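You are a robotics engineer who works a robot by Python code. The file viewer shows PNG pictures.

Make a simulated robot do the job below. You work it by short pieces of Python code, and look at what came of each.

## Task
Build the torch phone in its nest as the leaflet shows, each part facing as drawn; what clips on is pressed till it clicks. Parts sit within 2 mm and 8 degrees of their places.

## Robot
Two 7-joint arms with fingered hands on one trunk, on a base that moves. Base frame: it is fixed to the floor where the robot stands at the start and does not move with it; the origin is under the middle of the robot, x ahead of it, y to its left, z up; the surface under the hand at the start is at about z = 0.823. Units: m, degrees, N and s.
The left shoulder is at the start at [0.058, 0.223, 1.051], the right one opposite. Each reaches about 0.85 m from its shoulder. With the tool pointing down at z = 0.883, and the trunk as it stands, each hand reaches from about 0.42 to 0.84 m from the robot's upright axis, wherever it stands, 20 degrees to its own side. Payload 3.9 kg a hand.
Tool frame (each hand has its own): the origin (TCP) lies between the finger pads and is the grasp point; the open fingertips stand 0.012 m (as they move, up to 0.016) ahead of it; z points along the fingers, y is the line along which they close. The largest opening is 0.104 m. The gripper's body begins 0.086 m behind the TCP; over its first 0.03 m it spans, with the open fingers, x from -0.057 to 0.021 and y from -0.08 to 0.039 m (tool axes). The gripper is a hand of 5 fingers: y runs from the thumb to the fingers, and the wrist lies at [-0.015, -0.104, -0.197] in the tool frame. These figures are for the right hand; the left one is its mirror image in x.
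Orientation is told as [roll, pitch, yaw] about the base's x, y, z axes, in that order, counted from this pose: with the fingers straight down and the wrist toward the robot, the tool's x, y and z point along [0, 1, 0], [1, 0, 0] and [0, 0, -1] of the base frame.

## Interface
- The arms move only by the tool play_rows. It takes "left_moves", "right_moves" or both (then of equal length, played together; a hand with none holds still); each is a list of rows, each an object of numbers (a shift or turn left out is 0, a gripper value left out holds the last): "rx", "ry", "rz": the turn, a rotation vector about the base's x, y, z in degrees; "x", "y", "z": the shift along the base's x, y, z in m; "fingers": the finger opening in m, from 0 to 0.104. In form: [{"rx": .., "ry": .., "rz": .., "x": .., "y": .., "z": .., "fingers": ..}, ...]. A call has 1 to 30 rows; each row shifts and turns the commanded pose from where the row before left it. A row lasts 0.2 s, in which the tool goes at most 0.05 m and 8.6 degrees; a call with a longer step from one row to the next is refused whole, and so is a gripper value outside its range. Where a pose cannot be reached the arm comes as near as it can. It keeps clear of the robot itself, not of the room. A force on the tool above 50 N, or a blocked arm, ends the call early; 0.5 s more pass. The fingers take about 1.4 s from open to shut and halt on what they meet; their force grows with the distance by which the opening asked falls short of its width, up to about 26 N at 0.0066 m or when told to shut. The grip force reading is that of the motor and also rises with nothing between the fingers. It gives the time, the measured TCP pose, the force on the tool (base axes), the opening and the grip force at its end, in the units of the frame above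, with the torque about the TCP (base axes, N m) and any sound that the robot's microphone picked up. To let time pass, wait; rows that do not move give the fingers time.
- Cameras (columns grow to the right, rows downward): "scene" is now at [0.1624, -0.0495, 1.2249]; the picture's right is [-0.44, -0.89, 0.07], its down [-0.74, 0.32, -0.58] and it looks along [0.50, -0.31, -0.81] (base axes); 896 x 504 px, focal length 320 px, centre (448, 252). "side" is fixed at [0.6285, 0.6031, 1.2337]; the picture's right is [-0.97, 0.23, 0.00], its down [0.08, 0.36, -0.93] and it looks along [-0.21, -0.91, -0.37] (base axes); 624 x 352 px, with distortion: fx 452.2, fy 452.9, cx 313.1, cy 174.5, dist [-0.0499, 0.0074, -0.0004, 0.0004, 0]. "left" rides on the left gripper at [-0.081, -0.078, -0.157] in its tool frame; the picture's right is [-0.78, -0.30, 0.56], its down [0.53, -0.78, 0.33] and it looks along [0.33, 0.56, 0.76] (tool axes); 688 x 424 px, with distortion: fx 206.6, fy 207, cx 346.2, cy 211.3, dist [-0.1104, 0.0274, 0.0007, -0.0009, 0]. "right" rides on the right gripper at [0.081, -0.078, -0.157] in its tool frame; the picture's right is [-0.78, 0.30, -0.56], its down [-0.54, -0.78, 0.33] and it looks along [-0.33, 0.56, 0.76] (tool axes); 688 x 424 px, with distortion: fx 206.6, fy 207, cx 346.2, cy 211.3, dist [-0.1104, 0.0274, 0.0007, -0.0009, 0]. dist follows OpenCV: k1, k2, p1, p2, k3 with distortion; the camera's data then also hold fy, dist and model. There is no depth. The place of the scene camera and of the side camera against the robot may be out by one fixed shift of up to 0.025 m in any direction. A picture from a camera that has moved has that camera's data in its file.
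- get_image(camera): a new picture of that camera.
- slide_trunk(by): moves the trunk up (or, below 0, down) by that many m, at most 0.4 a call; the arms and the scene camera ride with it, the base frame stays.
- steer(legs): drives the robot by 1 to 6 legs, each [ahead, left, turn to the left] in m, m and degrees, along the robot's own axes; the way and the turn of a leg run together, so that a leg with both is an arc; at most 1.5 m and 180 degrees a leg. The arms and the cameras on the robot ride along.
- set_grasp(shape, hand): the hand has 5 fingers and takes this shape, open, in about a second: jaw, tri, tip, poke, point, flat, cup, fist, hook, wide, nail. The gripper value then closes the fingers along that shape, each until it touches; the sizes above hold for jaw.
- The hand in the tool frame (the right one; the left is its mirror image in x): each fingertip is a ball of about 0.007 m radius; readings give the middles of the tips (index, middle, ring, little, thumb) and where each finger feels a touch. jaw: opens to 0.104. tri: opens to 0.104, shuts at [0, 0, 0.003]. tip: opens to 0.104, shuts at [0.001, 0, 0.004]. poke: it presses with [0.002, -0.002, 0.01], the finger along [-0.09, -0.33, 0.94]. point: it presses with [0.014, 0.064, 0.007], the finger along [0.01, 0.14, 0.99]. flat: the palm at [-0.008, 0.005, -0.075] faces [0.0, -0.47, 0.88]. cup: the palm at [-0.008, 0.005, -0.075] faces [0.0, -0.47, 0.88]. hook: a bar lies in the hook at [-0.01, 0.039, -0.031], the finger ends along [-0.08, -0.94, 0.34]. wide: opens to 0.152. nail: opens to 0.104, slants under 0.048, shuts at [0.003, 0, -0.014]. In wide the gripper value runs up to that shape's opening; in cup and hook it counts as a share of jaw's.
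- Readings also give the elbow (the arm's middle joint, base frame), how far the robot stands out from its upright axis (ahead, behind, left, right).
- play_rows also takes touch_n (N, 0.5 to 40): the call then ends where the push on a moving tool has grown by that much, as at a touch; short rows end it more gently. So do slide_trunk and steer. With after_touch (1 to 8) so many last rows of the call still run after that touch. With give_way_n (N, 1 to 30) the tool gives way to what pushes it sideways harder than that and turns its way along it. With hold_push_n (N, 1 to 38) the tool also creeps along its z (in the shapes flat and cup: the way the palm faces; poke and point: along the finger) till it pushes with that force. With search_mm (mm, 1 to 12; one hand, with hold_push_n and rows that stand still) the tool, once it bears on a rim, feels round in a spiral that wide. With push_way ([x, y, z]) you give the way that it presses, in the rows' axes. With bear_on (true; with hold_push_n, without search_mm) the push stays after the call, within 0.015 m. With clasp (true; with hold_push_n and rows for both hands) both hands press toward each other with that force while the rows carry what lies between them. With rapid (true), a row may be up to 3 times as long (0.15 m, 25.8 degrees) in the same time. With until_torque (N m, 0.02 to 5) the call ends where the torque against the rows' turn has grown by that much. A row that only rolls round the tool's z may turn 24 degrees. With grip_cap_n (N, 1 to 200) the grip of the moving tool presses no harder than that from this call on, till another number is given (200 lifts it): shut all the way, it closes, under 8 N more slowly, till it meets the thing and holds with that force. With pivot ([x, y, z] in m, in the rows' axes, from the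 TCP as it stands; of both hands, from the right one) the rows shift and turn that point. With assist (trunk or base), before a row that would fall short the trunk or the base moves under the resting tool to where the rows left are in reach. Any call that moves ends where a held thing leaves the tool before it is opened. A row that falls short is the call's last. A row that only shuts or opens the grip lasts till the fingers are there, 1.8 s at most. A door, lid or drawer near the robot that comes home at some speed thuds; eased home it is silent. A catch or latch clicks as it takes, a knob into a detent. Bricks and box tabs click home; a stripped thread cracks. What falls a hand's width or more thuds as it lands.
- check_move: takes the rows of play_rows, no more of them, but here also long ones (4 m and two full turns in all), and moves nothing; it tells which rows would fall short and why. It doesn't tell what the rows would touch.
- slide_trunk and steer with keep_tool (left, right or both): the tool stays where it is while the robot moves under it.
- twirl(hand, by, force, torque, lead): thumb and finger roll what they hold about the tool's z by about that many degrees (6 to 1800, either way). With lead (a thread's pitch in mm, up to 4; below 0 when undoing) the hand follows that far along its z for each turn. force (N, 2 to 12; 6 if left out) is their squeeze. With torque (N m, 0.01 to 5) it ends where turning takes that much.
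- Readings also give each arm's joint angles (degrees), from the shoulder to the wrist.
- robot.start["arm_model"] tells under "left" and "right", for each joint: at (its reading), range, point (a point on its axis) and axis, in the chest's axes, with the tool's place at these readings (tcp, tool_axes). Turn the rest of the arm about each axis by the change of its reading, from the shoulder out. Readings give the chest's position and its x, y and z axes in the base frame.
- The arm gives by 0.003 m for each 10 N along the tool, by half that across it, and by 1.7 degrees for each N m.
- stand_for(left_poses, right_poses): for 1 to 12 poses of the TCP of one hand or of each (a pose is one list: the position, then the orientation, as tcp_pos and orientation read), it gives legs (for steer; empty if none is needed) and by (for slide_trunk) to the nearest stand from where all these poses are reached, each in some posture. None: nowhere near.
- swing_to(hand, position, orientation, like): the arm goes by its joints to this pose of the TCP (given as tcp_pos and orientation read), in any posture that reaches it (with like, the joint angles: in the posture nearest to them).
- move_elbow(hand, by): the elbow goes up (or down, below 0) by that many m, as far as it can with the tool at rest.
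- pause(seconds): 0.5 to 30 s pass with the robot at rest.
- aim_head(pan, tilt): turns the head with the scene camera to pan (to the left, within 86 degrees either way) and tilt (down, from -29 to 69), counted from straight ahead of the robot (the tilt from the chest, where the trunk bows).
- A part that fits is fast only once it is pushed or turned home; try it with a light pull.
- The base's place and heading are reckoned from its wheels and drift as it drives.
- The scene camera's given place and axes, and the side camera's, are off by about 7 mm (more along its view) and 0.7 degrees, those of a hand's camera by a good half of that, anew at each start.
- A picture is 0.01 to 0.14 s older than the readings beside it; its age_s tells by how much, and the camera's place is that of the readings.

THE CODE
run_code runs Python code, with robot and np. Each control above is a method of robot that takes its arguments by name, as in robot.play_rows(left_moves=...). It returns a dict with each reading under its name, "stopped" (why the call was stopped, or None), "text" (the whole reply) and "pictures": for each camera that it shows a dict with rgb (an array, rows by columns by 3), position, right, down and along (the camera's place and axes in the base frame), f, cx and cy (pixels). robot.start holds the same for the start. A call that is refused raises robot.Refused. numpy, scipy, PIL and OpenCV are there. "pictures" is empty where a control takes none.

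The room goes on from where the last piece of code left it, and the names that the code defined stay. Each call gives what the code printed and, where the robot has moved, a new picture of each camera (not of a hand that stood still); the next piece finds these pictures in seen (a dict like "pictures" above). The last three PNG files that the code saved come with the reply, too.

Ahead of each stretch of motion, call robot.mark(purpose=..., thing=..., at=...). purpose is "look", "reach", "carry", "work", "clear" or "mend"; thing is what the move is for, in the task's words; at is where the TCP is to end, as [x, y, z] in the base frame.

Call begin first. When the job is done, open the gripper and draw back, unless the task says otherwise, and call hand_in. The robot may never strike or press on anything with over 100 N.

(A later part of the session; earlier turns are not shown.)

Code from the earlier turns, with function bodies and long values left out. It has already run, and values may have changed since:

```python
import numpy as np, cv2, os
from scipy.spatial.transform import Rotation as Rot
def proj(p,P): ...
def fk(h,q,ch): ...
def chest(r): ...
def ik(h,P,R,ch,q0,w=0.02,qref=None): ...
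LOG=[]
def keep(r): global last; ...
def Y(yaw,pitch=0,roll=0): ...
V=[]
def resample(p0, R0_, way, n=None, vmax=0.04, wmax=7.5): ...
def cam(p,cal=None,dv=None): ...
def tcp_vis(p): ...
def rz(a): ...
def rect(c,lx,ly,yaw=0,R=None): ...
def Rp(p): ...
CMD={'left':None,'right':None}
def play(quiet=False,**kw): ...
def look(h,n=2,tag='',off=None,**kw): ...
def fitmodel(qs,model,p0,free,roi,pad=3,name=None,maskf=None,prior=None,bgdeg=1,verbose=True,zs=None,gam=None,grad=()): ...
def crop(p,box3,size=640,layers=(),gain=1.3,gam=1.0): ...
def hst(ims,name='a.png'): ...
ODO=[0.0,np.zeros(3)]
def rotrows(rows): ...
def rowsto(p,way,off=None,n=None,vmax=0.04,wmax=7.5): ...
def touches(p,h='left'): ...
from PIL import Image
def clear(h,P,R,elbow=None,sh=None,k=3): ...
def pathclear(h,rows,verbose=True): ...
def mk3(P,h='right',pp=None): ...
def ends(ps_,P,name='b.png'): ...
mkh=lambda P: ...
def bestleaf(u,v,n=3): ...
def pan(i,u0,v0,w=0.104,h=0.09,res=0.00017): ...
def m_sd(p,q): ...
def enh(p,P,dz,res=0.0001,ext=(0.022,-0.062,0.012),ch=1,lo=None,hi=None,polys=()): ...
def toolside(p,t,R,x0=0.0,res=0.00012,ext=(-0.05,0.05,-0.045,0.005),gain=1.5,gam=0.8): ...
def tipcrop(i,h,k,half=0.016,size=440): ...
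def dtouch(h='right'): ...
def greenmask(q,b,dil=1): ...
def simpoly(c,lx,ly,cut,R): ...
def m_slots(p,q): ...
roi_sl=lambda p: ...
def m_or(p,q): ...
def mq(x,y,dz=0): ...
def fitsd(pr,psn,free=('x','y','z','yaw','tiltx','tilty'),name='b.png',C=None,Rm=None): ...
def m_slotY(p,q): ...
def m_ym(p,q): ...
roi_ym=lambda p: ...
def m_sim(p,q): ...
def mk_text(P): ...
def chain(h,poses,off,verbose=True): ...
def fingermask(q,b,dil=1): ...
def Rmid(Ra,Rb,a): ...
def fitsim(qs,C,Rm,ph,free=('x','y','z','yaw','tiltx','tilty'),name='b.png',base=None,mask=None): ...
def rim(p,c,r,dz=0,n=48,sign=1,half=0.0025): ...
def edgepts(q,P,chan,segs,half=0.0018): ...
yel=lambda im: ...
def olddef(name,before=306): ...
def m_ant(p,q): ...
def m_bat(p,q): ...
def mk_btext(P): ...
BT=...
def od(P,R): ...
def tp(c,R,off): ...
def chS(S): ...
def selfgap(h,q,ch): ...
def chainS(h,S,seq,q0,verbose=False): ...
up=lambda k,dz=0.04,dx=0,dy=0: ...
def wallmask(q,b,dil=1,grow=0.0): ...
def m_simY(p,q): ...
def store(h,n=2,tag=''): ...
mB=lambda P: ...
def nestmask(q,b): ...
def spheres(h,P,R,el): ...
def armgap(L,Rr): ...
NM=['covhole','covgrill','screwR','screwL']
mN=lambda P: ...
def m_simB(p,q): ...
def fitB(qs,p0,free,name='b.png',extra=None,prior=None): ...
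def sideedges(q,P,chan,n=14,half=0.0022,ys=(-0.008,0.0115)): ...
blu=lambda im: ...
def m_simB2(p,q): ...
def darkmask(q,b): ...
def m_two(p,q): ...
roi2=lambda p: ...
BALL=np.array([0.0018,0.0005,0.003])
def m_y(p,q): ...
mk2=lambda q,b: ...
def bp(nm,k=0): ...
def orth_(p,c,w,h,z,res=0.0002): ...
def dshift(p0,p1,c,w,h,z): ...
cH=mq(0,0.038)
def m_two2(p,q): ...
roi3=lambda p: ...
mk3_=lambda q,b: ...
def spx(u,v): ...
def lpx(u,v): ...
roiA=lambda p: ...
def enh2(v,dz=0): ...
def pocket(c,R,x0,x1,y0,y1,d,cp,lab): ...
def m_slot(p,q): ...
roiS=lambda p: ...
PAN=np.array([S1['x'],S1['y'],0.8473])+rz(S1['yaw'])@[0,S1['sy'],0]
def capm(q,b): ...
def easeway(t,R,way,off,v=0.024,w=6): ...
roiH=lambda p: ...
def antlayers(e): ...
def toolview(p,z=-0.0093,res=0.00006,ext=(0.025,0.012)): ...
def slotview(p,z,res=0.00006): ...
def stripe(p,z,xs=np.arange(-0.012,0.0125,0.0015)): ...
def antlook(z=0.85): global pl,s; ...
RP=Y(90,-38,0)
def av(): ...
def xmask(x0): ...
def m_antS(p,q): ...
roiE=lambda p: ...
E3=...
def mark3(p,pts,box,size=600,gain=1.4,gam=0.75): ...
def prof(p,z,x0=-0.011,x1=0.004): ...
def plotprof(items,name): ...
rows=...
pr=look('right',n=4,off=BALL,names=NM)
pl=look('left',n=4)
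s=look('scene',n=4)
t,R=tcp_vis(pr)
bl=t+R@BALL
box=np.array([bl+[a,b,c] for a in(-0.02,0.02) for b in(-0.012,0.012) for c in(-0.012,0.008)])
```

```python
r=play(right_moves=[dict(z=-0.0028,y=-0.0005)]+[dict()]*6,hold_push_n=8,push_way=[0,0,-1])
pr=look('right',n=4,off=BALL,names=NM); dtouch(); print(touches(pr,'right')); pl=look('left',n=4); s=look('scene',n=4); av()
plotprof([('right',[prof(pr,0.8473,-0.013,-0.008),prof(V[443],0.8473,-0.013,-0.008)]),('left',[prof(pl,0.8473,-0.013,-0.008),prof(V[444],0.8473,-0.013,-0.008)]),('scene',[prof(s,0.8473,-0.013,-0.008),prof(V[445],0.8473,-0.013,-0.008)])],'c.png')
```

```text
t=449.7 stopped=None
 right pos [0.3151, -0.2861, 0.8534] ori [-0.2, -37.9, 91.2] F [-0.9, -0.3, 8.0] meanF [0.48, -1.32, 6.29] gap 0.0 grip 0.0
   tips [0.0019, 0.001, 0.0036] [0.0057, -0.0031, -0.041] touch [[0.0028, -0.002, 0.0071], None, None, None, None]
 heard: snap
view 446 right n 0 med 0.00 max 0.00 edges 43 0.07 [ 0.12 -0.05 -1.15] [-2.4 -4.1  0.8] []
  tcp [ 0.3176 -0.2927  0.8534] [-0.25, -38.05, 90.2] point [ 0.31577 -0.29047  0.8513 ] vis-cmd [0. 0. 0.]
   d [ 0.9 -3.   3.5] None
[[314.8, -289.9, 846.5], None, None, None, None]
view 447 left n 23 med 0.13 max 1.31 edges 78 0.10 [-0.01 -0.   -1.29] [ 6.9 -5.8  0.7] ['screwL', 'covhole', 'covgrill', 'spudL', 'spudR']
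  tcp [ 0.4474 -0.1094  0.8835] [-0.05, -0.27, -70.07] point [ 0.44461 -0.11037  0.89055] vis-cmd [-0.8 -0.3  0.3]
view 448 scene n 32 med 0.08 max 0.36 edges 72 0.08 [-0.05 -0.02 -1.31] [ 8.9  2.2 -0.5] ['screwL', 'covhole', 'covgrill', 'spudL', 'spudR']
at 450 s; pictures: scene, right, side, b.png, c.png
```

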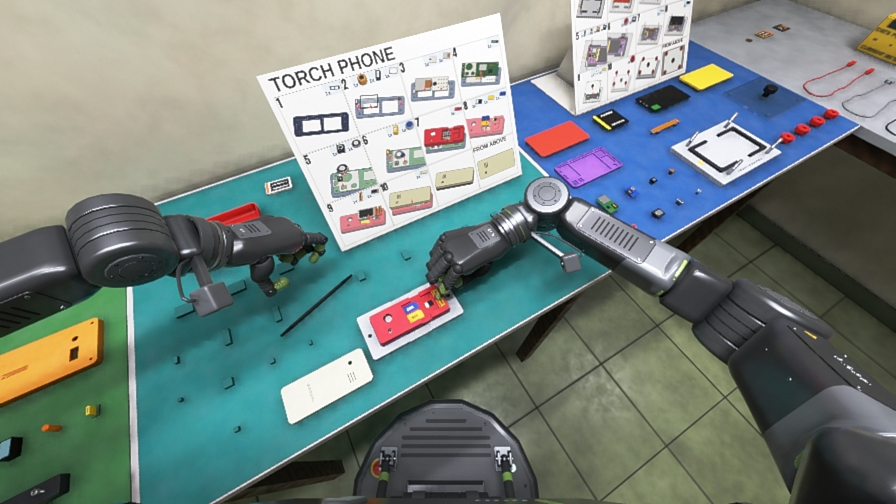

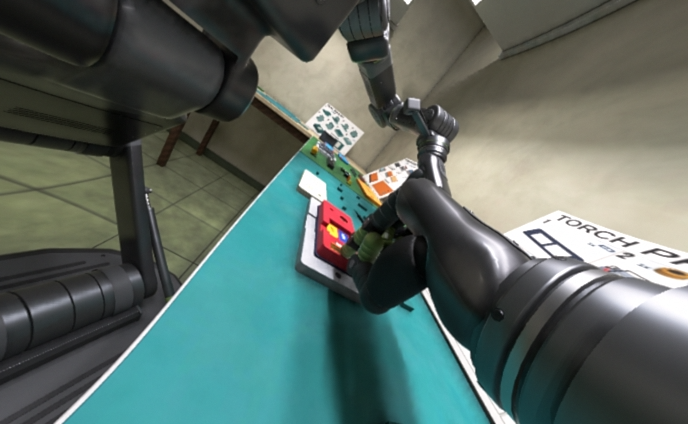

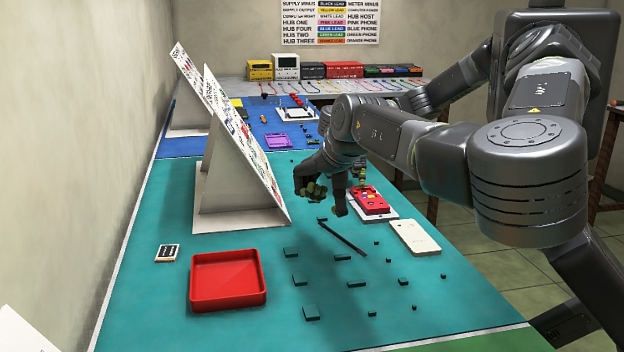

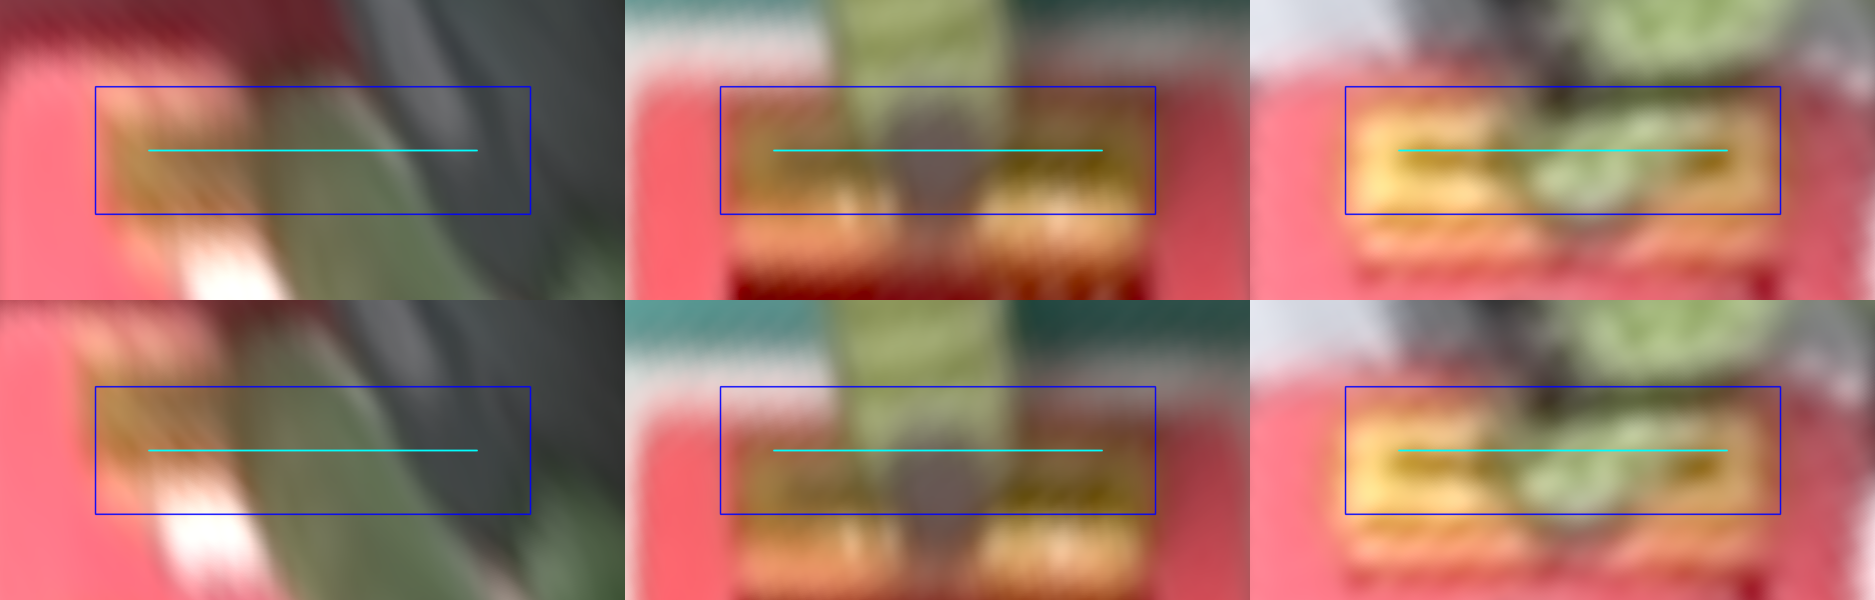

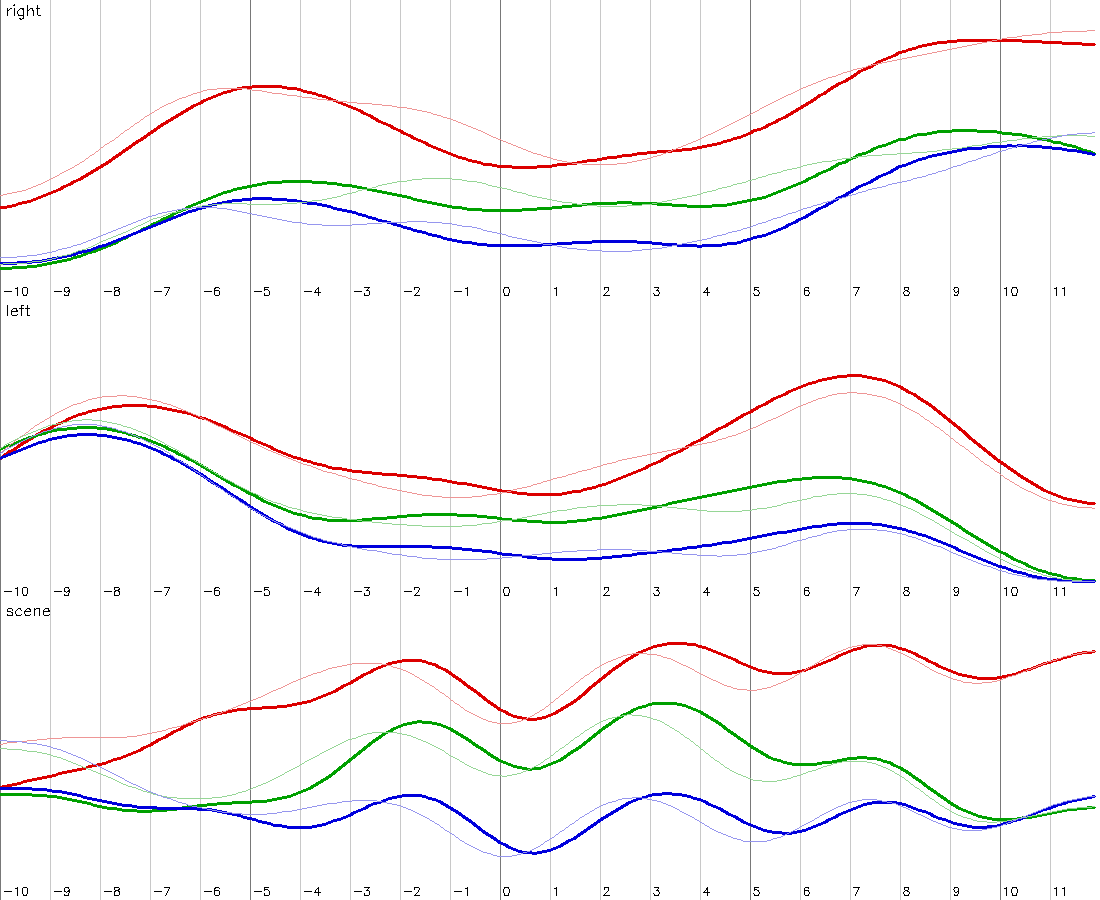

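```python
RT=Y(BT['yaw']-180); RTP=Y(-180.6)
t,R=tcp_vis(pl)
way=[(np.array([0.55,-0.045,0.885]),Y(-42)),(np.array([0.68,-0.035,0.878]),Y(-12)),(np.array([0.724,-0.055,0.866]),RT)]
rowsL=rotrows(resample(t,R,way,vmax=0.04)); print(len(rowsL)); print(pathclear('left',rowsL,False))
tr,Rr=tcp_vis(pr)
def rpark(P,yaw=90): return [dict(z=0.012)]+rotrows(resample(tr+[0,0,0.012],Rr,[(tr+[0.005,-0.015,0.03],Y(90,-30)),(np.array(P),Y(yaw))],n=len(rowsL)-3))+[{},{}]
# left pose at the placing
ch=chest(last); A=rz(ODO[0]); q=np.array(last['left_joint angles']); tt,RR=t.copy(),R.copy()
for w in resample(t,R,[(np.array([0.40,-0.17,0.88]),Y(-130)),(np.array([0.3171,-0.2558,0.86]),RTP),(np.array([0.3171,-0.2558,0.835]),RTP)]):
    tt=tt+[w[k] for k in 'xyz']; RR=Rot.from_rotvec(np.radians([w[k] for k in('rx','ry','rz')])).as_matrix()@RR
    q,ep,er=ik('left',A.T@(tt-ODO[1]),A.T@RR,ch,q)
el=fk('left',q,ch)[2][3]; print(np.round(q),ep,er,el,clear('left',tt,RR,A@el+ODO[1]))
SL=spheres('left',tt,RR,A@el+ODO[1])
for P,yw in(([0.41,-0.36,0.885],90),([0.39,-0.39,0.885],90),([0.375,-0.41,0.885],90),([0.36,-0.40,0.875],100),([0.34,-0.39,0.87],110)):
    SR=spheres('right',np.array(P),Y(yw),np.array([0.1,-0.62,1.05]))
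    print(P,yw,round(1e3*(np.linalg.norm(SL[0][:,None]-SR[0][None],axis=2)-SL[1][:,None]-SR[1][None]).min()),np.round(np.array(P)+Y(yw)@[0.081,-0.078,-0.157],3))
```

```text
9
[55, 53, 68, 71, 70, 68, 66, 57, 22]
[ 60.  25. -70. 100.  98. -93. -79.] 0.0006102479926554274 0.0001941901288458565 [0.43482804 0.03567133 0.99562321] [(21, 'table', 'thumbIP'), (110, 'leaflet', 'fore0.4'), (118, 'supp1', 'wrist')]
[0.41, -0.36, 0.885] 90 3 [ 0.329 -0.438  1.042]
[0.39, -0.39, 0.885] 90 24 [ 0.309 -0.468  1.042]
[0.375, -0.41, 0.885] 90 42 [ 0.294 -0.488  1.042]
[0.36, -0.4, 0.875] 100 27 [ 0.294 -0.491  1.032]
[0.34, -0.39, 0.87] 110 13 [ 0.291 -0.491  1.027]
at 450 s; pictures: none, as the robot has not moved
```

```python
rowsR=rpark([0.385,-0.40,0.885]); print(len(rowsR),len(rowsL),armgap(rowsL,rowsR),pathclear('right',rowsR,False))
c=robot.check_move(left_moves=rowsL,right_moves=rowsR)['text']; print(c[:60])
robot.mark(purpose='reach',thing='battery',at=[0.7315,-0.114,0.817])
r=play(left_moves=rowsL,right_moves=rowsR); CMD['left']=None; CMD['right']=None
pl=look('left',n=4); pr=look('right',n=6,off=BALL,names=NM); s=look('scene',n=6)
roiB=lambda p:np.vstack([rect([p['x'],p['y'],p['z']],p['lx'],p['ly'],R=Rp(p)),rect([p['x'],p['y'],p['z']-p['h']],p['lx'],p['ly'],R=Rp(p))])
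hst([crop(pl,rect([BT['x'],BT['y'],0.827],0.07,0.09),600,gain=1.1)],'a.png')
```

```text
9 9 [190, 228, 238, 248, 251, 256, 266, 273, 279] [22, 41, 50, 56, 61, 66, 72, 72, 72]
every row is in reach
left fingertips at the last pose, as n
t=452.7 stopped=None
 left pos [0.7172, -0.0408, 0.8667] ori [0.0, 0.0, -5.1] F [0.2, 0.1, 0.7] meanF None gap 0.0404 grip 0.1
   tips [-0.0012, 0.0266, -0.014] [-0.0013, -0.0281, -0.0152] touch None
 right pos [0.3854, -0.3927, 0.8812] ori [0.2, 0.5, 91.1] F [-0.8, -0.1, -0.2] meanF None gap 0.0 grip 0.0
   tips [0.0034, 0.0005, 0.0026] [0.0057, -0.0031, -0.041] touch None
view 449 left n 0 med 0.00 max 0.00 edges 0 0.00 [ 0.    0.   -1.17] [  4.8 -11.6   0. ] []
  tcp [ 0.7246 -0.0556  0.8667] [-0.05, 0.0, -6.29] point [ 0.72424 -0.0586   0.87374] vis-cmd [0. 0. 0.]
view 450 right n 2 med 0.07 max 0.12 edges 80 0.05 [-0.03  0.07 -1.13] [-2.7 -4.1 -0.1] ['screwR', 'covhole']
  tcp [ 0.3858 -0.3999  0.881 ] [0.24, 0.55, 89.94] point [ 0.38398 -0.39945  0.87801] vis-cmd [0. 0. 0.]
view 451 scene n 29 med 0.10 max 0.27 edges 80 0.11 [-0.07 -0.01 -1.31] [ 8.9  2.5 -0.3] ['screwL', 'screwR', 'covhole', 'covgrill', 'spudL', 'spudR']
at 453 s; pictures: scene, right, left, side, a.png
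```

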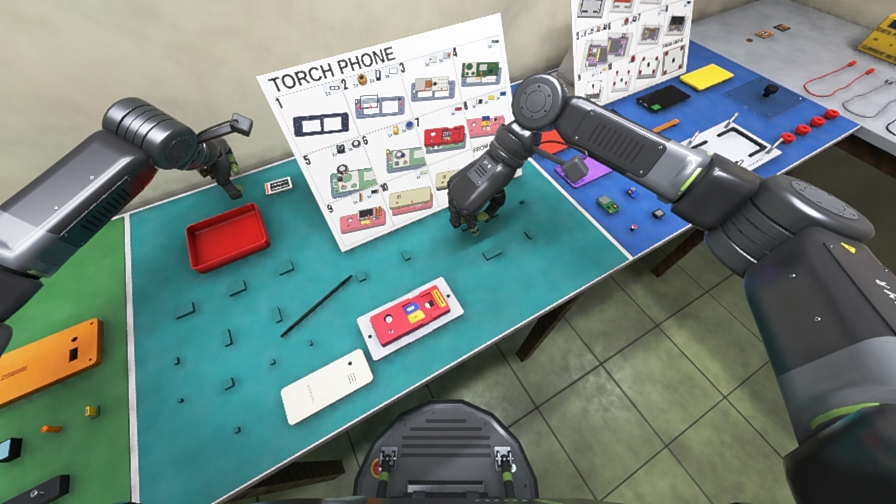

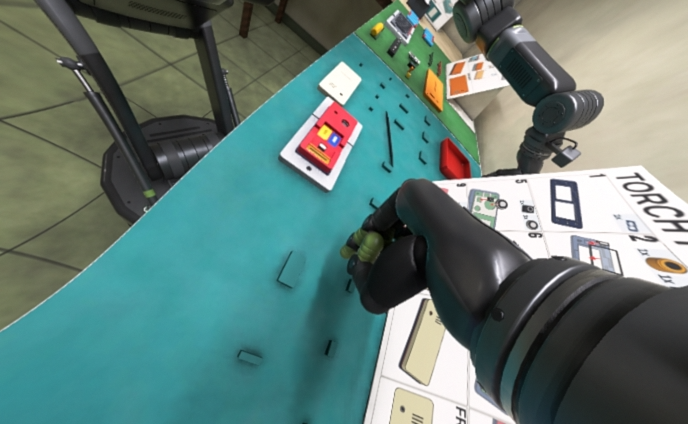

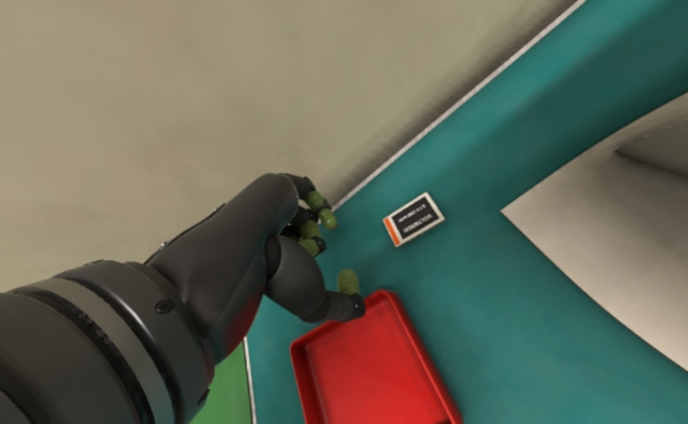

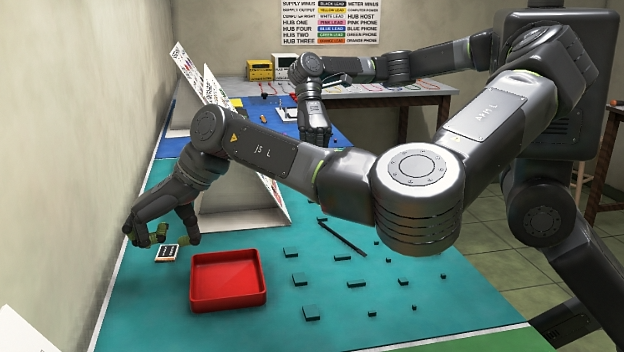

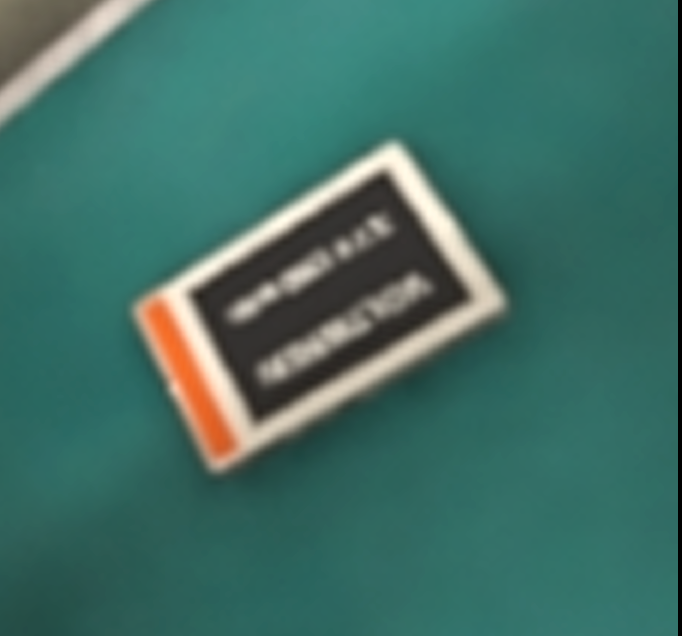

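```python
B0=dict(BT,z=0.8290,h=0.0054,lx=0.0336,ly=0.0525)
for i in (449,400,402,397):
    b=fitmodel([cam(V[i])],m_bat,B0,['x','y','yaw'],roiB,pad=3,bgdeg=2,maskf=lambda q,bb:mk_btext(B0)(q,bb)|capm(q,bb)|(darkmask(q,bb)&False),verbose=False)
    b=fitmodel([cam(V[i])],m_bat,b,['x','y','yaw','lx','ly','h','ky','klx','kly','oy','olx','oly','blur'],roiB,pad=3,bgdeg=2,maskf=lambda q,bb:mk_btext(b)(q,bb)|capm(q,bb),name='a.png' if i==449 else ('b.png' if i==400 else None))
    if i==449: B1=b
```

```text
x=729.68(0.02) y=-117.56(0.03) yaw=173.89(0.06) lx=33.88(0.07) ly=52.86(0.07) h=5.54(1.26) ky=2.96(0.04) klx=27.92(0.07) kly=39.73(0.07) oy=-23.02(0.04) olx=31.86(0.19) oly=4.97(0.09) blur=0.98(0.03) rms 9.5
x=730.70(0.01) y=-117.42(0.03) yaw=174.07(0.04) lx=32.42(0.04) ly=52.57(0.06) h=1.97(0.11) ky=2.90(0.04) klx=28.13(0.03) kly=39.90(0.04) oy=-23.03(0.04) olx=31.51(0.15) oly=4.94(0.05) blur=1.11(0.02) rms 9.3
x=729.80(0.01) y=-118.06(0.04) yaw=174.06(0.04) lx=32.32(0.04) ly=52.29(0.07) h=2.04(0.11) ky=2.88(0.04) klx=27.94(0.04) kly=39.63(0.04) oy=-22.84(0.04) olx=31.93(0.15) oly=4.94(0.05) blur=1.06(0.02) rms 9.2
x=730.95(0.11) y=-115.73(0.08) yaw=173.98(0.14) lx=30.32(0.23) ly=52.26(0.19) h=4.44(0.44) ky=3.74(0.10) klx=29.15(0.26) kly=41.16(0.20) oy=-22.67(0.10) olx=32.29(0.37) oly=4.99(0.23) blur=1.39(0.07) rms 18.2
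at 453 s; pictures: a.png, b.png
```

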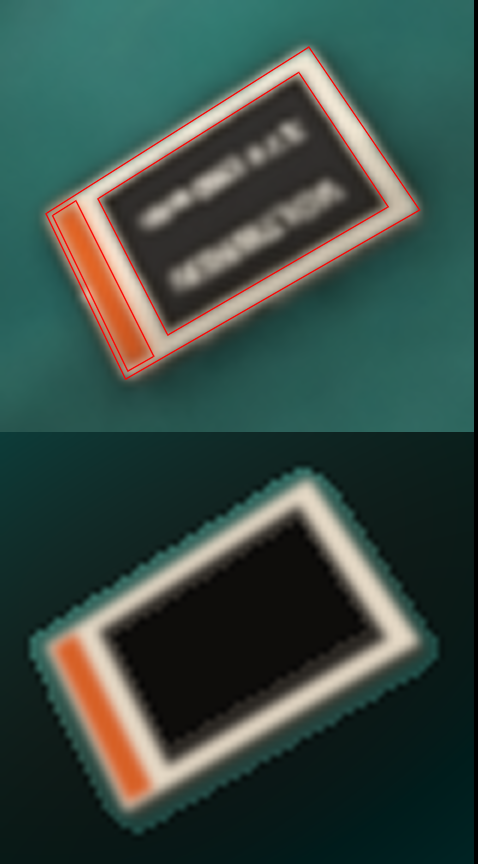

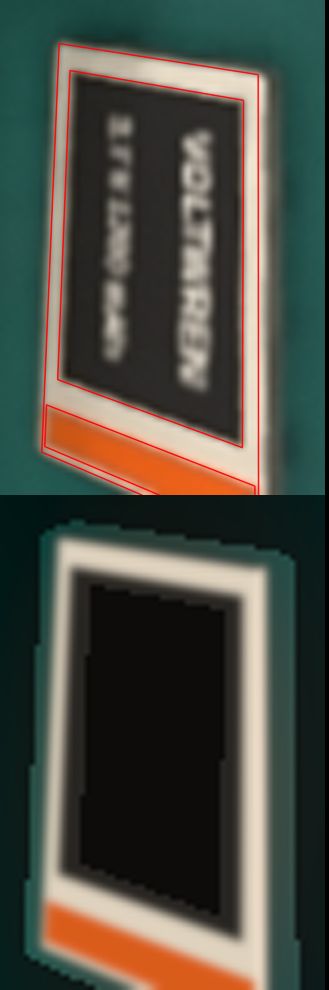

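```python
for a,b in((395,451),(394,450),(424,451),(423,450)):
    print(a,b,'holes',dshift(V[a],V[b],cH,0.040,0.034,0.8473),'sd+strip',dshift(V[a],V[b],mq(0,-0.0375),0.04,0.022,0.8445),'nest',dshift(V[a],V[b],mq(0,0.078),0.088,0.02,0.8337),dshift(V[a],V[b],mq(0,-0.078),0.088,0.016,0.8337))
MQ=dict(x=0.3169,y=-0.23445,z=0.8473,yaw=-0.6)
def m_bay(p,q):
    c=np.array([p['x'],p['y'],p['z']]); R=Rp(p); cp=q['position']; W=lambda x,y,z=0:c+R@[x,y,z]; w=p['bw']/2; X=0.0256; d=p['d']; dn=p['dn']
    L=[('out',rect(c,0.2,0.2,R=R),None),('T',rect(c,2*X,0.123,R=R),None)]
    L+=pocket(c,R,-w,w,p['y0'],p['y1'],d,cp,'B')
    clip=np.array([W(-w,p['y0']),W(w,p['y0']),W(w,p['y1']),W(-w,p['y1'])])
    L+=[('y',simpoly(W(-0.0083,-0.0064,-d),0.0152,0.0252,0.0033,R),clip),('b',simpoly(W(0.0081,-0.0064,-d),0.0146,0.0246,0.0033,R),clip),('t',rect(W(0.0081,-0.0041,-d),0.0043,0.0113,R=R),clip),('k',rect(W(-0.0003,-0.035,-d),0.011,0.015,R=R),clip),('w',rect(W(-0.0003,-0.0312,-d),0.0098,0.0053,R=R),clip)]
    for sg in(-1,1):
        x0,x1=sorted((sg*w,sg*X)); top=np.array([W(x0,p['n0']),W(x1,p['n0']),W(x1,p['n1']),W(x0,p['n1'])]); bot=top-R[:,2]*dn
        hull=lambda P:P
        L+=[('Nf',top,None),('Nf',bot,None if (cp-c)@R[:,0]*sg<0 else top)] if False else [('Nf',top,None)]
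        # the far wall of the bay is open at the notch
        if (cp-c)@R[:,0]*sg<0: L+=[('Nf',np.array([W(sg*w,p['n0']),W(sg*w,p['n1']),W(sg*w,p['n1'],-dn),W(sg*w,p['n0'],-dn)]),None)]
        for yy,nn,lab in((p['n0'],1,'B0'),(p['n1'],-1,'B2')):
            if (cp-W(0,yy))@R[:,1]*nn>0: L+=[(lab,np.array([W(x0,yy),W(x1,yy),W(x1,yy,-dn),W(x0,yy,-dn)]),None)]
    L+=[('o',rect(W(0,-0.0476),0.032,0.0027,R=R),None)]
    return L
Y0=dict(x=0.31685,y=-0.2350,z=0.8473,yaw=-0.6,bw=0.0348,y0=-0.0457,y1=0.008,d=0.0057,dn=0.005,n0=-0.028,n1=-0.010,blur=1.0)
roiY=lambda p:rect(np.array([p['x'],p['y'],p['z']])+rz(p['yaw'])@[0,-0.0175,0],0.046,0.060,yaw=p['yaw'])
Y1=fitmodel([cam(V[i]) for i in(394,396,395)],m_bay,Y0,['x','y','yaw','bw','y0','y1','d','dn','n0','n1','blur'],roiY,pad=0,name='a.png')
Y2=fitmodel([cam(V[i]) for i in(450,451)],m_bay,dict(Y1,y=Y1['y']+0.0005),['x','y','yaw'],roiY,pad=0,name='b.png')
```

```text
395 451 holes [-0.15 -0.22] sd+strip [-0.11 -0.16] nest [-0.05  0.01] [-0.13 -0.03]
394 450 holes [-0.12 -0.67] sd+strip [-0.56 -0.2 ] nest [ 0.34 -0.1 ] [ 0.03 -0.11]
424 451 holes [ 0.01 -0.23] sd+strip [-0.19  0.05] nest [-0. -0.] [ 0.11 -0.05]
423 450 holes [ 0.01 -0.27] sd+strip [-0.46 -0.58] nest [ 0.38 -0.21] [ 0.08 -0.09]
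x=316.92(0.03) y=-235.03(0.03) yaw=-0.55(0.09) bw=34.39(0.12) y0=-45.68(0.11) y1=7.23(0.07) d=5.72(0.04) dn=5.14(0.15) n0=-27.65(0.17) n1=-10.50(0.14) blur=1.18(0.02) rms 10.0
x=316.79(0.05) y=-235.28(0.04) yaw=-0.57(0.15) rms 11.1
at 453 s; pictures: a.png, b.png
```

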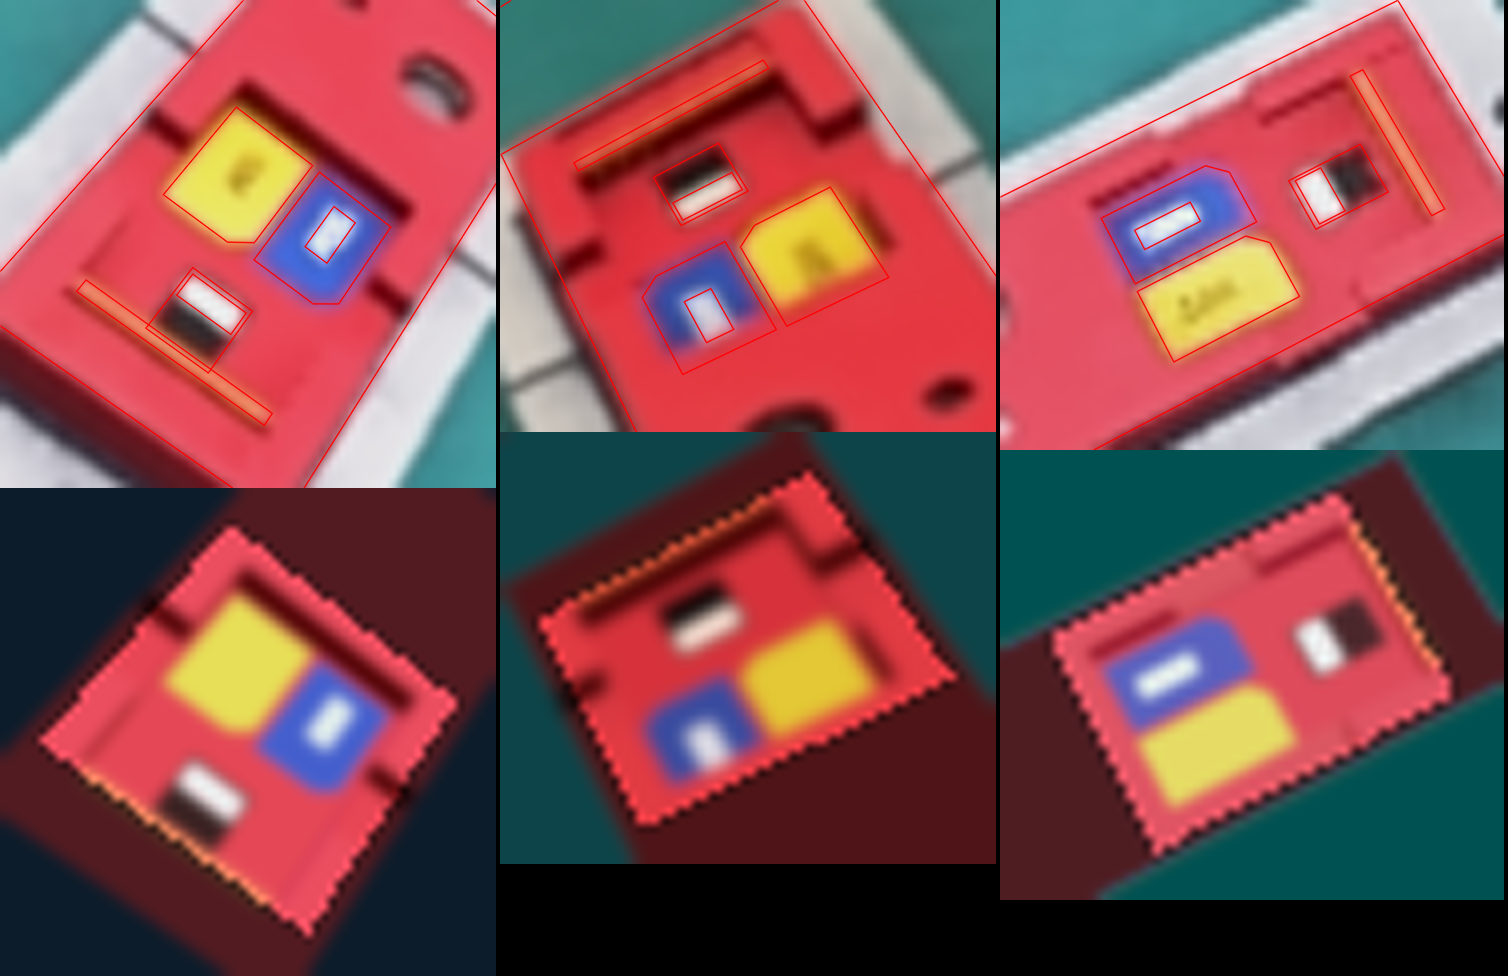

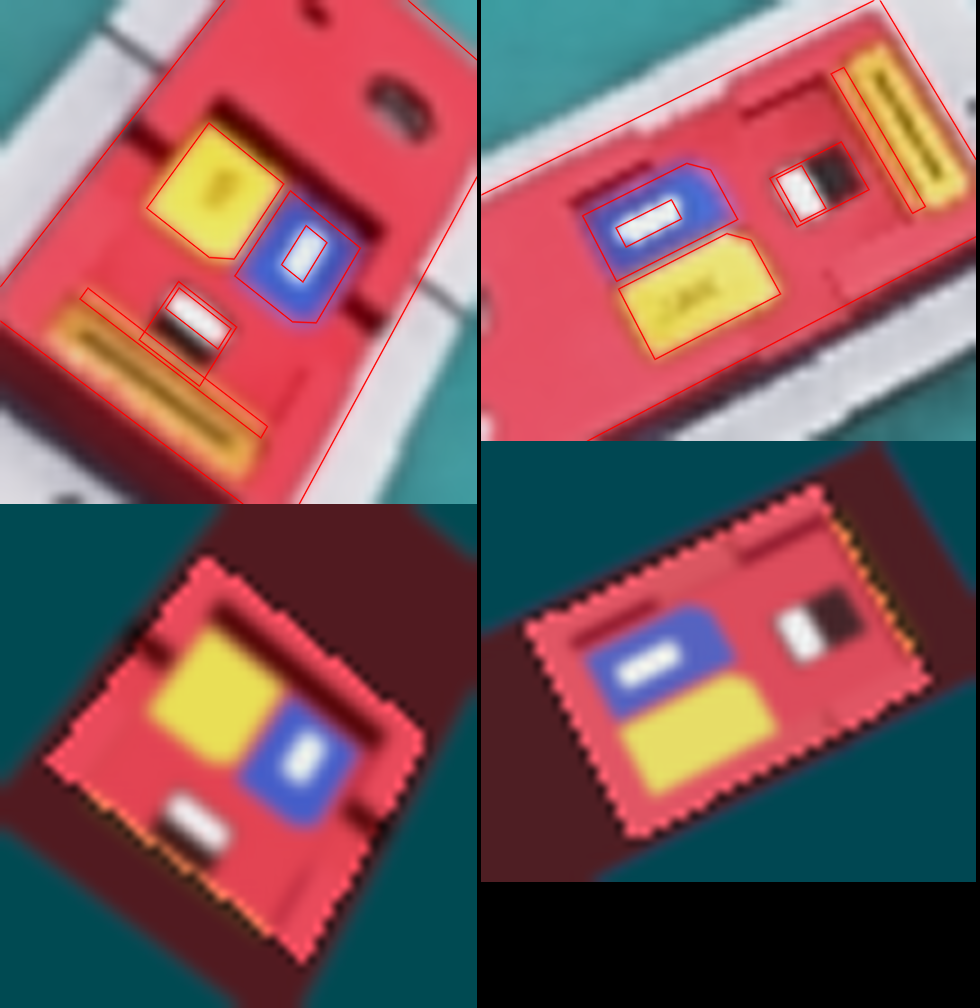

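```python
MQ=dict(x=0.31679,y=-0.23528,z=0.8473,yaw=-0.57); PBT=mq(0,-0.01905); print(PBT)
for i,l in enumerate(LOG):
    for h in('left','right'):
        T=l.get(h+'_touch')
        if l.get(h+'_shape')=='nail' and l[h+'_finger_gap']>0.018 and T and (T[0] is not None or T[4] is not None):
            print(i,l['time_s'],h,np.round(l[h+'_tcp_pos'],4).tolist(),l[h+'_orientation'],'gap',l[h+'_finger_gap'],'grip',l[h+'_gripper_force'],'F',l[h+'_force'][2],[None if T[k] is None else np.round(np.array(T[k])*1e3,1).tolist() for k in(0,4)],[np.round(np.array(l[h+'_fingertips'][k])*1e3,1).tolist() for k in(0,4)])
```

```text
0.9, 17.6, -6.6], [1.7, -20.8, -8.1]] [[1.9, 21.3, -13.2], [2.2, -25.1, -13.6]]
47 74.6 left [0.5188, -0.0753, 0.8264] [0.2, 0.2, -0.2] gap 0.035 grip 3.0 F 0.8 [[1.8, 20.0, -8.1], [1.3, -20.8, -7.0]] [[-2.1, 23.8, -14.1], [-1.8, -27.5, -13.9]]
48 75.7 left [0.5082, -0.0771, 0.8523] [0.2, 0.1, -0.1] gap 0.0349 grip 3.3 F -0.2 [[2.3, 19.9, -7.7], [0.8, -21.4, -6.9]] [[-2.1, 23.8, -14.1], [-1.8, -27.5, -13.9]]
49 77.8 left [0.3173, -0.2584, 0.8378] [1.0, 0.6, -0.9] gap 0.0349 grip 3.0 F -0.3 [[3.4, 19.8, -7.3], [0.7, -21.4, -6.8]] [[-2.1, 23.8, -14.1], [-1.8, -27.5, -13.9]]
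50 78.6 left [0.3168, -0.2573, 0.8333] [1.0, 0.7, -0.9] gap 0.0349 grip 2.7 F -0.2 [[3.4, 19.6, -7.8], [2.2, -21.2, -7.2]] [[-2.1, 23.8, -14.1], [-1.8, -27.5, -13.9]]
51 79.4 left [0.3174, -0.2582, 0.8302] [0.9, 0.7, -0.9] gap 0.0349 grip 2.7 F 0.4 [[1.5, 20.1, -8.2], [2.4, -21.2, -6.7]] [[-2.1, 23.8, -14.1], [-1.8, -27.5, -13.9]]
52 80.1 left [0.3179, -0.2558, 0.8297] [1.0, 0.7, -0.9] gap 0.0349 grip 2.9 F -0.7 [[2.1, 20.4, -7.8], [2.5, -21.7, -7.2]] [[-2.1, 23.8, -14.1], [-1.8, -27.5, -13.9]]
53 81.1 left [0.3186, -0.2561, 0.829] [1.0, 0.6, -0.9] gap 0.0349 grip 3.0 F -0.4 [[1.7, 19.7, -7.8], [2.8, -21.5, -6.9]] [[-2.1, 23.8, -14.1], [-1.8, -27.5, -13.9]]
54 82.1 left [0.3183, -0.257, 0.829] [0.9, 0.6, -0.9] gap 0.0349 grip 3.4 F 1.9 [[-0.8, 20.5, -8.4], [1.9, -21.2, -6.9]] [[-2.1, 23.8, -14.1], [-1.8, -27.5, -13.9]]
62 102.3 left [0.7304, 0.0228, 0.8174] [-0.3, -0.1, -79.0] gap 0.041 grip 2.7 F 0.6 [[1.8, 21.1, -8.1], [1.8, -22.7, -8.0]] [[-1.3, 27.4, -14.1], [-1.6, -27.7, -14.9]]
63 103.8 left [0.7153, 0.0224, 0.872] [-0.3, 0.0, -79.0] gap 0.0411 grip 2.5 F 0.1 [[3.0, 22.7, -7.7], [3.1, -22.4, -7.9]] [[-1.3, 27.4, -14.1], [-1.0, -28.2, -14.5]]
64 105.7 left [0.5527, 0.0228, 0.8722] [-0.3, 0.1, -78.9] gap 0.0411 grip 3.1 F 0.8 [[3.6, 23.1, -7.5], [3.2, -22.1, -6.7]] [[-1.3, 27.4, -14.1], [-1.0, -28.2, -14.5]]
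65 106.6 left [0.5538, 0.0236, 0.8715] [-0.3, 0.1, -78.9] gap 0.0411 grip 3.6 F -0.5 [[2.9, 22.9, -7.4], [3.1, -22.1, -6.6]] [[-1.3, 27.4, -14.1], [-1.0, -28.2, -14.5]]
66 110.1 left [0.316, -0.2102, 0.8372] [4.4, 0.1, -89.3] gap 0.0411 grip 2.8 F -0.7 [[2.9, 23.0, -7.8], [3.0, -22.0, -6.0]] [[-1.3, 27.4, -14.1], [-1.0, -28.2, -14.5]]
67 110.9 left [0.3158, -0.2087, 0.8339] [4.3, 0.0, -89.9] gap 0.0411 grip 3.9 F 0.2 [[2.4, 23.1, -8.5], [3.1, -22.2, -6.7]] [[-1.3, 27.4, -14.1], [-1.0, -28.2, -14.5]]
68 111.8 left [0.3163, -0.2076, 0.8317] [4.3, 0.0, -89.9] gap 0.0411 grip 2.4 F 0.4 [[1.7, 23.5, -7.5], [3.2, -22.0, -6.5]] [[-1.3, 27.4, -14.1], [-1.0, -28.2, -14.5]]
69 113.0 left [0.3137, -0.2078, 0.8301] [4.3, 0.0, -89.9] gap 0.0411 grip 3.1 F 0.4 [[2.0, 23.0, -9.0], [1.9, -22.8, -7.5]] [[-1.3, 27.4, -14.1], [-1.0, -28.2, -14.5]]
81 140.5 left [0.3152, -0.2102, 0.828] [-0.3, -0.4, -0.3] gap 0.0424 grip 0.2 F 1.2 [[-5.0, 24.5, -5.7], None] [[-1.1, 28.0, -14.3], [-0.8, -29.1, -15.7]]
82 141.1 left [0.3171, -0.2076, 0.8289] [-0.1, -2.3, -0.4] gap 0.0424 grip 0.0 F 2.0 [None, [1.9, -27.8, -7.0]] [[-1.1, 28.0, -14.3], [-0.4, -28.3, -15.2]]
83 142.6 left [0.3174, -0.2086, 0.8299] [-0.2, -2.1, -0.3] gap 0.0415 grip 0.0 F 1.1 [None, [0.8, -29.1, -6.6]] [[-1.1, 28.0, -14.3], [-0.6, -29.5, -15.1]]
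84 143.6 left [0.3264, -0.2092, 0.8354] [-0.1, -1.8, -0.7] gap 0.046 grip 0.1 F 4.3 [None, [1.8, -30.3, -5.0]] [[-1.1, 28.0, -14.3], [-0.8, -33.8, -13.8]]
85 145.1 left [0.321, -0.2075, 0.8318] [0.0, -1.6, -1.2] gap 0.0427 grip 0.0 F 5.4 [None, [1.2, -23.9, -6.1]] [[-1.1, 28.0, -14.3], [-1.2, -29.4, -15.2]]
86 146.4 left [0.3167, -0.2093, 0.8332] [-0.1, -2.2, -0.5] gap 0.0423 grip 0.0 F 0.5 [None, [0.5, -19.1, -9.4]] [[-1.1, 28.0, -14.3], [-3.5, -26.2, -17.0]]
87 148.3 left [0.312, -0.2094, 0.8272] [-0.2, -2.2, -0.3] gap 0.0422 grip 0.1 F 0.5 [None, [2.3, -24.3, -6.1]] [[-1.1, 28.0, -14.3], [-1.7, -28.9, -15.1]]
90 154.6 left [0.3195, -0.2082, 0.8301] [-0.2, -2.2, -0.3] gap 0.0419 grip 0.2 F -0.1 [None, [2.8, -23.8, -6.6]] [[-1.1, 28.0, -14.3], [-0.8, -28.8, -14.3]]
93 160.9 right [0.3113, -0.5487, 0.8172] [0.1, 0.1, 2.0] gap 0.0467 grip 0.0 F 3.3 [[3.4, 28.4, -6.4], [-2.6, -26.2, -6.3]] [[0.9, 31.5, -14.0], [0.9, -30.7, -13.6]]
94 162.0 right [0.3115, -0.549, 0.8167] [0.0, 0.1, 2.0] gap 0.0401 grip 4.7 F 3.7 [[0.1, 21.8, -6.9], [-2.0, -22.5, -7.2]] [[1.0, 26.8, -14.5], [2.4, -26.5, -14.8]]
95 163.3 right [0.3107, -0.548, 0.8435] [0.0, 0.2, 2.0] gap 0.0382 grip 4.8 F 0.5 [[-3.5, 22.3, -6.8], [-2.1, -21.7, -8.4]] [[1.8, 26.8, -13.7], [2.4, -26.5, -14.8]]
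99 168.5 right [0.3154, -0.5215, 0.8176] [-0.4, -1.2, -0.1] gap 0.0466 grip 0.0 F 5.2 [None, [-2.8, -25.9, -6.1]] [[1.3, 30.4, -13.5], [1.2, -30.6, -16.0]]
100 170.4 right [0.3155, -0.5213, 0.8174] [-0.3, -1.4, -0.3] gap 0.0366 grip 5.9 F 4.6 [[2.9, 20.6, -8.6], [-1.9, -23.0, -7.8]] [[2.3, 24.8, -13.1], [0.4, -27.4, -14.9]]
101 171.9 right [0.3153, -0.52, 0.8225] [-0.3, -1.1, -0.3] gap 0.0362 grip 6.0 F 0.0 [[2.1, 21.6, -6.8], [-2.1, -22.1, -7.2]] [[2.3, 24.8, -13.1], [2.1, -26.4, -14.0]]
102 175.7 right [0.3157, -0.2205, 0.8386] [0.1, -1.2, -0.7] gap 0.0361 grip 6.0 F -0.9 [[2.3, 21.3, -8.1], [-1.4, -21.7, -7.2]] [[2.3, 24.8, -13.1], [2.1, -26.4, -14.0]]
103 177.3 right [0.315, -0.2223, 0.837] [-1.3, -1.3, -0.7] gap 0.0348 grip 6.2 F 0.0 [[2.2, 21.3, -6.6], [-2.5, -21.0, -7.5]] [[0.6, 25.5, -12.0], [-0.2, -26.7, -15.6]]
104 178.1 right [0.3139, -0.2205, 0.8353] [-1.4, -4.3, -1.5] gap 0.0361 grip 6.6 F -0.2 [[2.0, 22.0, -6.3], [-1.7, -21.3, -7.7]] [[0.9, 25.9, -13.2], [0.9, -26.7, -14.2]]
105 179.2 right [0.3138, -0.2213, 0.8344] [-1.7, -4.2, -0.7] gap 0.0361 grip 5.7 F 0.0 [[1.6, 21.4, -6.6], [-1.7, -21.5, -6.0]] [[0.9, 25.9, -13.2], [0.9, -26.7, -14.2]]
106 180.6 right [0.3148, -0.22, 0.8318] [-1.6, -4.0, -0.8] gap 0.0361 grip 6.5 F 2.6 [[2.4, 21.8, -6.2], [-2.9, -20.7, -6.8]] [[0.9, 24.5, -12.5], [0.0, -26.7, -15.0]]
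171 320.2 right [0.4001, -0.2169, 0.8171] [0.2, -0.3, 88.6] gap 0.0223 grip 0.1 F 3.4 [[6.1, 14.1, -7.2], [1.6, -19.2, -8.1]] [[2.6, 18.2, -14.4], [1.2, -19.1, -14.4]]
175 324.4 right [0.3995, -0.2126, 0.8161] [0.1, -0.3, 88.6] gap 0.0182 grip 0.1 F 2.3 [[5.7, 12.8, -7.0], None] [[3.0, 16.2, -14.4], [1.9, -16.8, -14.7]]
179 329.5 right [0.4001, -0.2113, 0.8147] [0.0, -0.4, 88.7] gap 0.0182 grip 0.0 F 5.1 [[6.0, 15.3, -7.7], [1.5, -17.5, -8.3]] [[2.7, 15.0, -14.1], [1.9, -17.0, -14.3]]
185 336.6 right [0.3962, -0.2095, 0.8155] [13.0, -0.2, 92.5] gap 0.0192 grip 0.1 F 3.9 [None, [-2.2, -20.0, -8.4]] [[2.9, 16.9, -13.7], [3.0, -17.4, -14.6]]
186 337.4 right [0.3962, -0.2094, 0.8155] [13.0, 1.3, 92.5] gap 0.0191 grip 0.0 F 2.7 [[-2.0, 19.5, -7.9], [-1.7, -11.3, -6.9]] [[2.9, 16.9, -13.7], [3.0, -17.4, -14.6]]
195 349.1 right [0.3525, -0.3577, 0.8156] [12.8, 1.4, 123.8] gap 0.0223 grip 0.0 F 3.8 [[-2.0, 20.1, -8.3], None] [[2.9, 17.6, -14.0], [1.9, -19.5, -15.1]]
207 368.3 left [0.6249, -0.1078, 0.8166] [-13.2, 1.1, -51.6] gap 0.021 grip 0.1 F 4.4 [[1.6, 19.2, -7.7], [1.6, -15.6, -7.5]] [[-3.0, 16.9, -13.8], [-2.5, -19.0, -15.0]]
213 379.0 right [0.3621, -0.2032, 0.8154] [12.8, 0.9, 91.3] gap 0.0271 grip 0.2 F 4.1 [[-1.6, 17.8, -8.8], [-2.5, -19.9, -7.0]] [[2.7, 21.1, -14.0], [2.0, -22.0, -15.5]]
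214 380.2 right [0.3618, -0.203, 0.8154] [12.8, 0.9, 91.3] gap 0.0199 grip 2.9 F 5.3 [[-1.2, 14.1, -8.1], [-1.0, -14.4, -7.5]] [[3.2, 17.0, -14.6], [1.6, -20.1, -15.1]]
215 381.4 right [0.361, -0.2027, 0.8217] [12.8, 1.0, 91.3] gap 0.0192 grip 2.6 F -0.1 [[-1.8, 12.1, -7.8], [-1.1, -13.3, -6.7]] [[3.1, 17.6, -13.6], [2.3, -19.0, -13.9]]
216 383.1 right [0.3233, -0.2346, 0.8438] [13.2, 0.9, 94.2] gap 0.0192 grip 2.6 F 0.2 [[-1.8, 11.5, -8.3], [-0.5, -13.1, -6.5]] [[3.1, 17.6, -13.6], [2.3, -19.0, -13.9]]
217 383.9 right [0.3232, -0.2332, 0.8403] [13.2, 0.9, 94.2] gap 0.0192 grip 2.8 F -0.5 [[-2.0, 11.6, -8.3], [-1.0, -12.8, -7.0]] [[3.1, 17.6, -13.6], [2.3, -19.0, -13.9]]
218 384.2 right [0.3226, -0.2345, 0.8418] [13.2, 0.9, 94.2] gap 0.0192 grip 2.6 F 0.0 [[-1.9, 11.5, -8.3], [-1.4, -12.9, -6.8]] [[3.1, 17.6, -13.6], [2.3, -19.0, -13.9]]
at 453 s; pictures: none, as the robot has not moved
```

```python
RT=Y(B1['yaw']-180); OB=np.array([-0.0015,-0.0003,-0.012])
cB=np.array([B1['x'],B1['y'],0.829])
rows=rowsto(pl,[(cB+[-0.001,0.022,0.034],RT),(cB+[0,0.002,0.020],RT),(cB+[0,0,0.010],RT)],off=OB,vmax=0.022)
_=pathclear('left',rows); print(clear('left',cB-RT@OB,RT,k=4))
hst([crop(s,np.array([[x,y,z] for x in(0.6,0.75) for y in(-0.22,-0.05) for z in(0.85,1.08)]),700,gain=1.2)],'a.png')
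```

```text
0 [ 0.726 -0.072  0.86 ] [ 54  54 -51  87  39 -71  52] 0 [0.42 0.2  1.04] [(13, 'leaflet', 'cam'), (20, 'wall', 'knuckles')]
1 [ 0.728 -0.089  0.852] [ 55  51 -51  85  38 -71  53] 0 [0.43 0.18 1.03] [(3, 'leaflet', 'cam'), (18, 'wall', 'knuckles')]
2 [ 0.729 -0.105  0.842] [ 55  48 -52  83  36 -71  53] 0 [0.43 0.17 1.02] [(6, 'leaflet', 'cam'), (16, 'wall', 'knuckles')]
3 [ 0.729 -0.115  0.827] [ 55  46 -53  81  34 -70  54] 0 [0.43 0.16 1.02] [(13, 'leaflet', 'cam'), (13, 'table', 'thumbIP')]
[(3, 'table', 'thumbIP'), (15, 'wall', 'knuckles'), (19, 'leaflet', 'cam'), (50, 'supp1', 'cam')]
at 453 s; pictures: a.png
```

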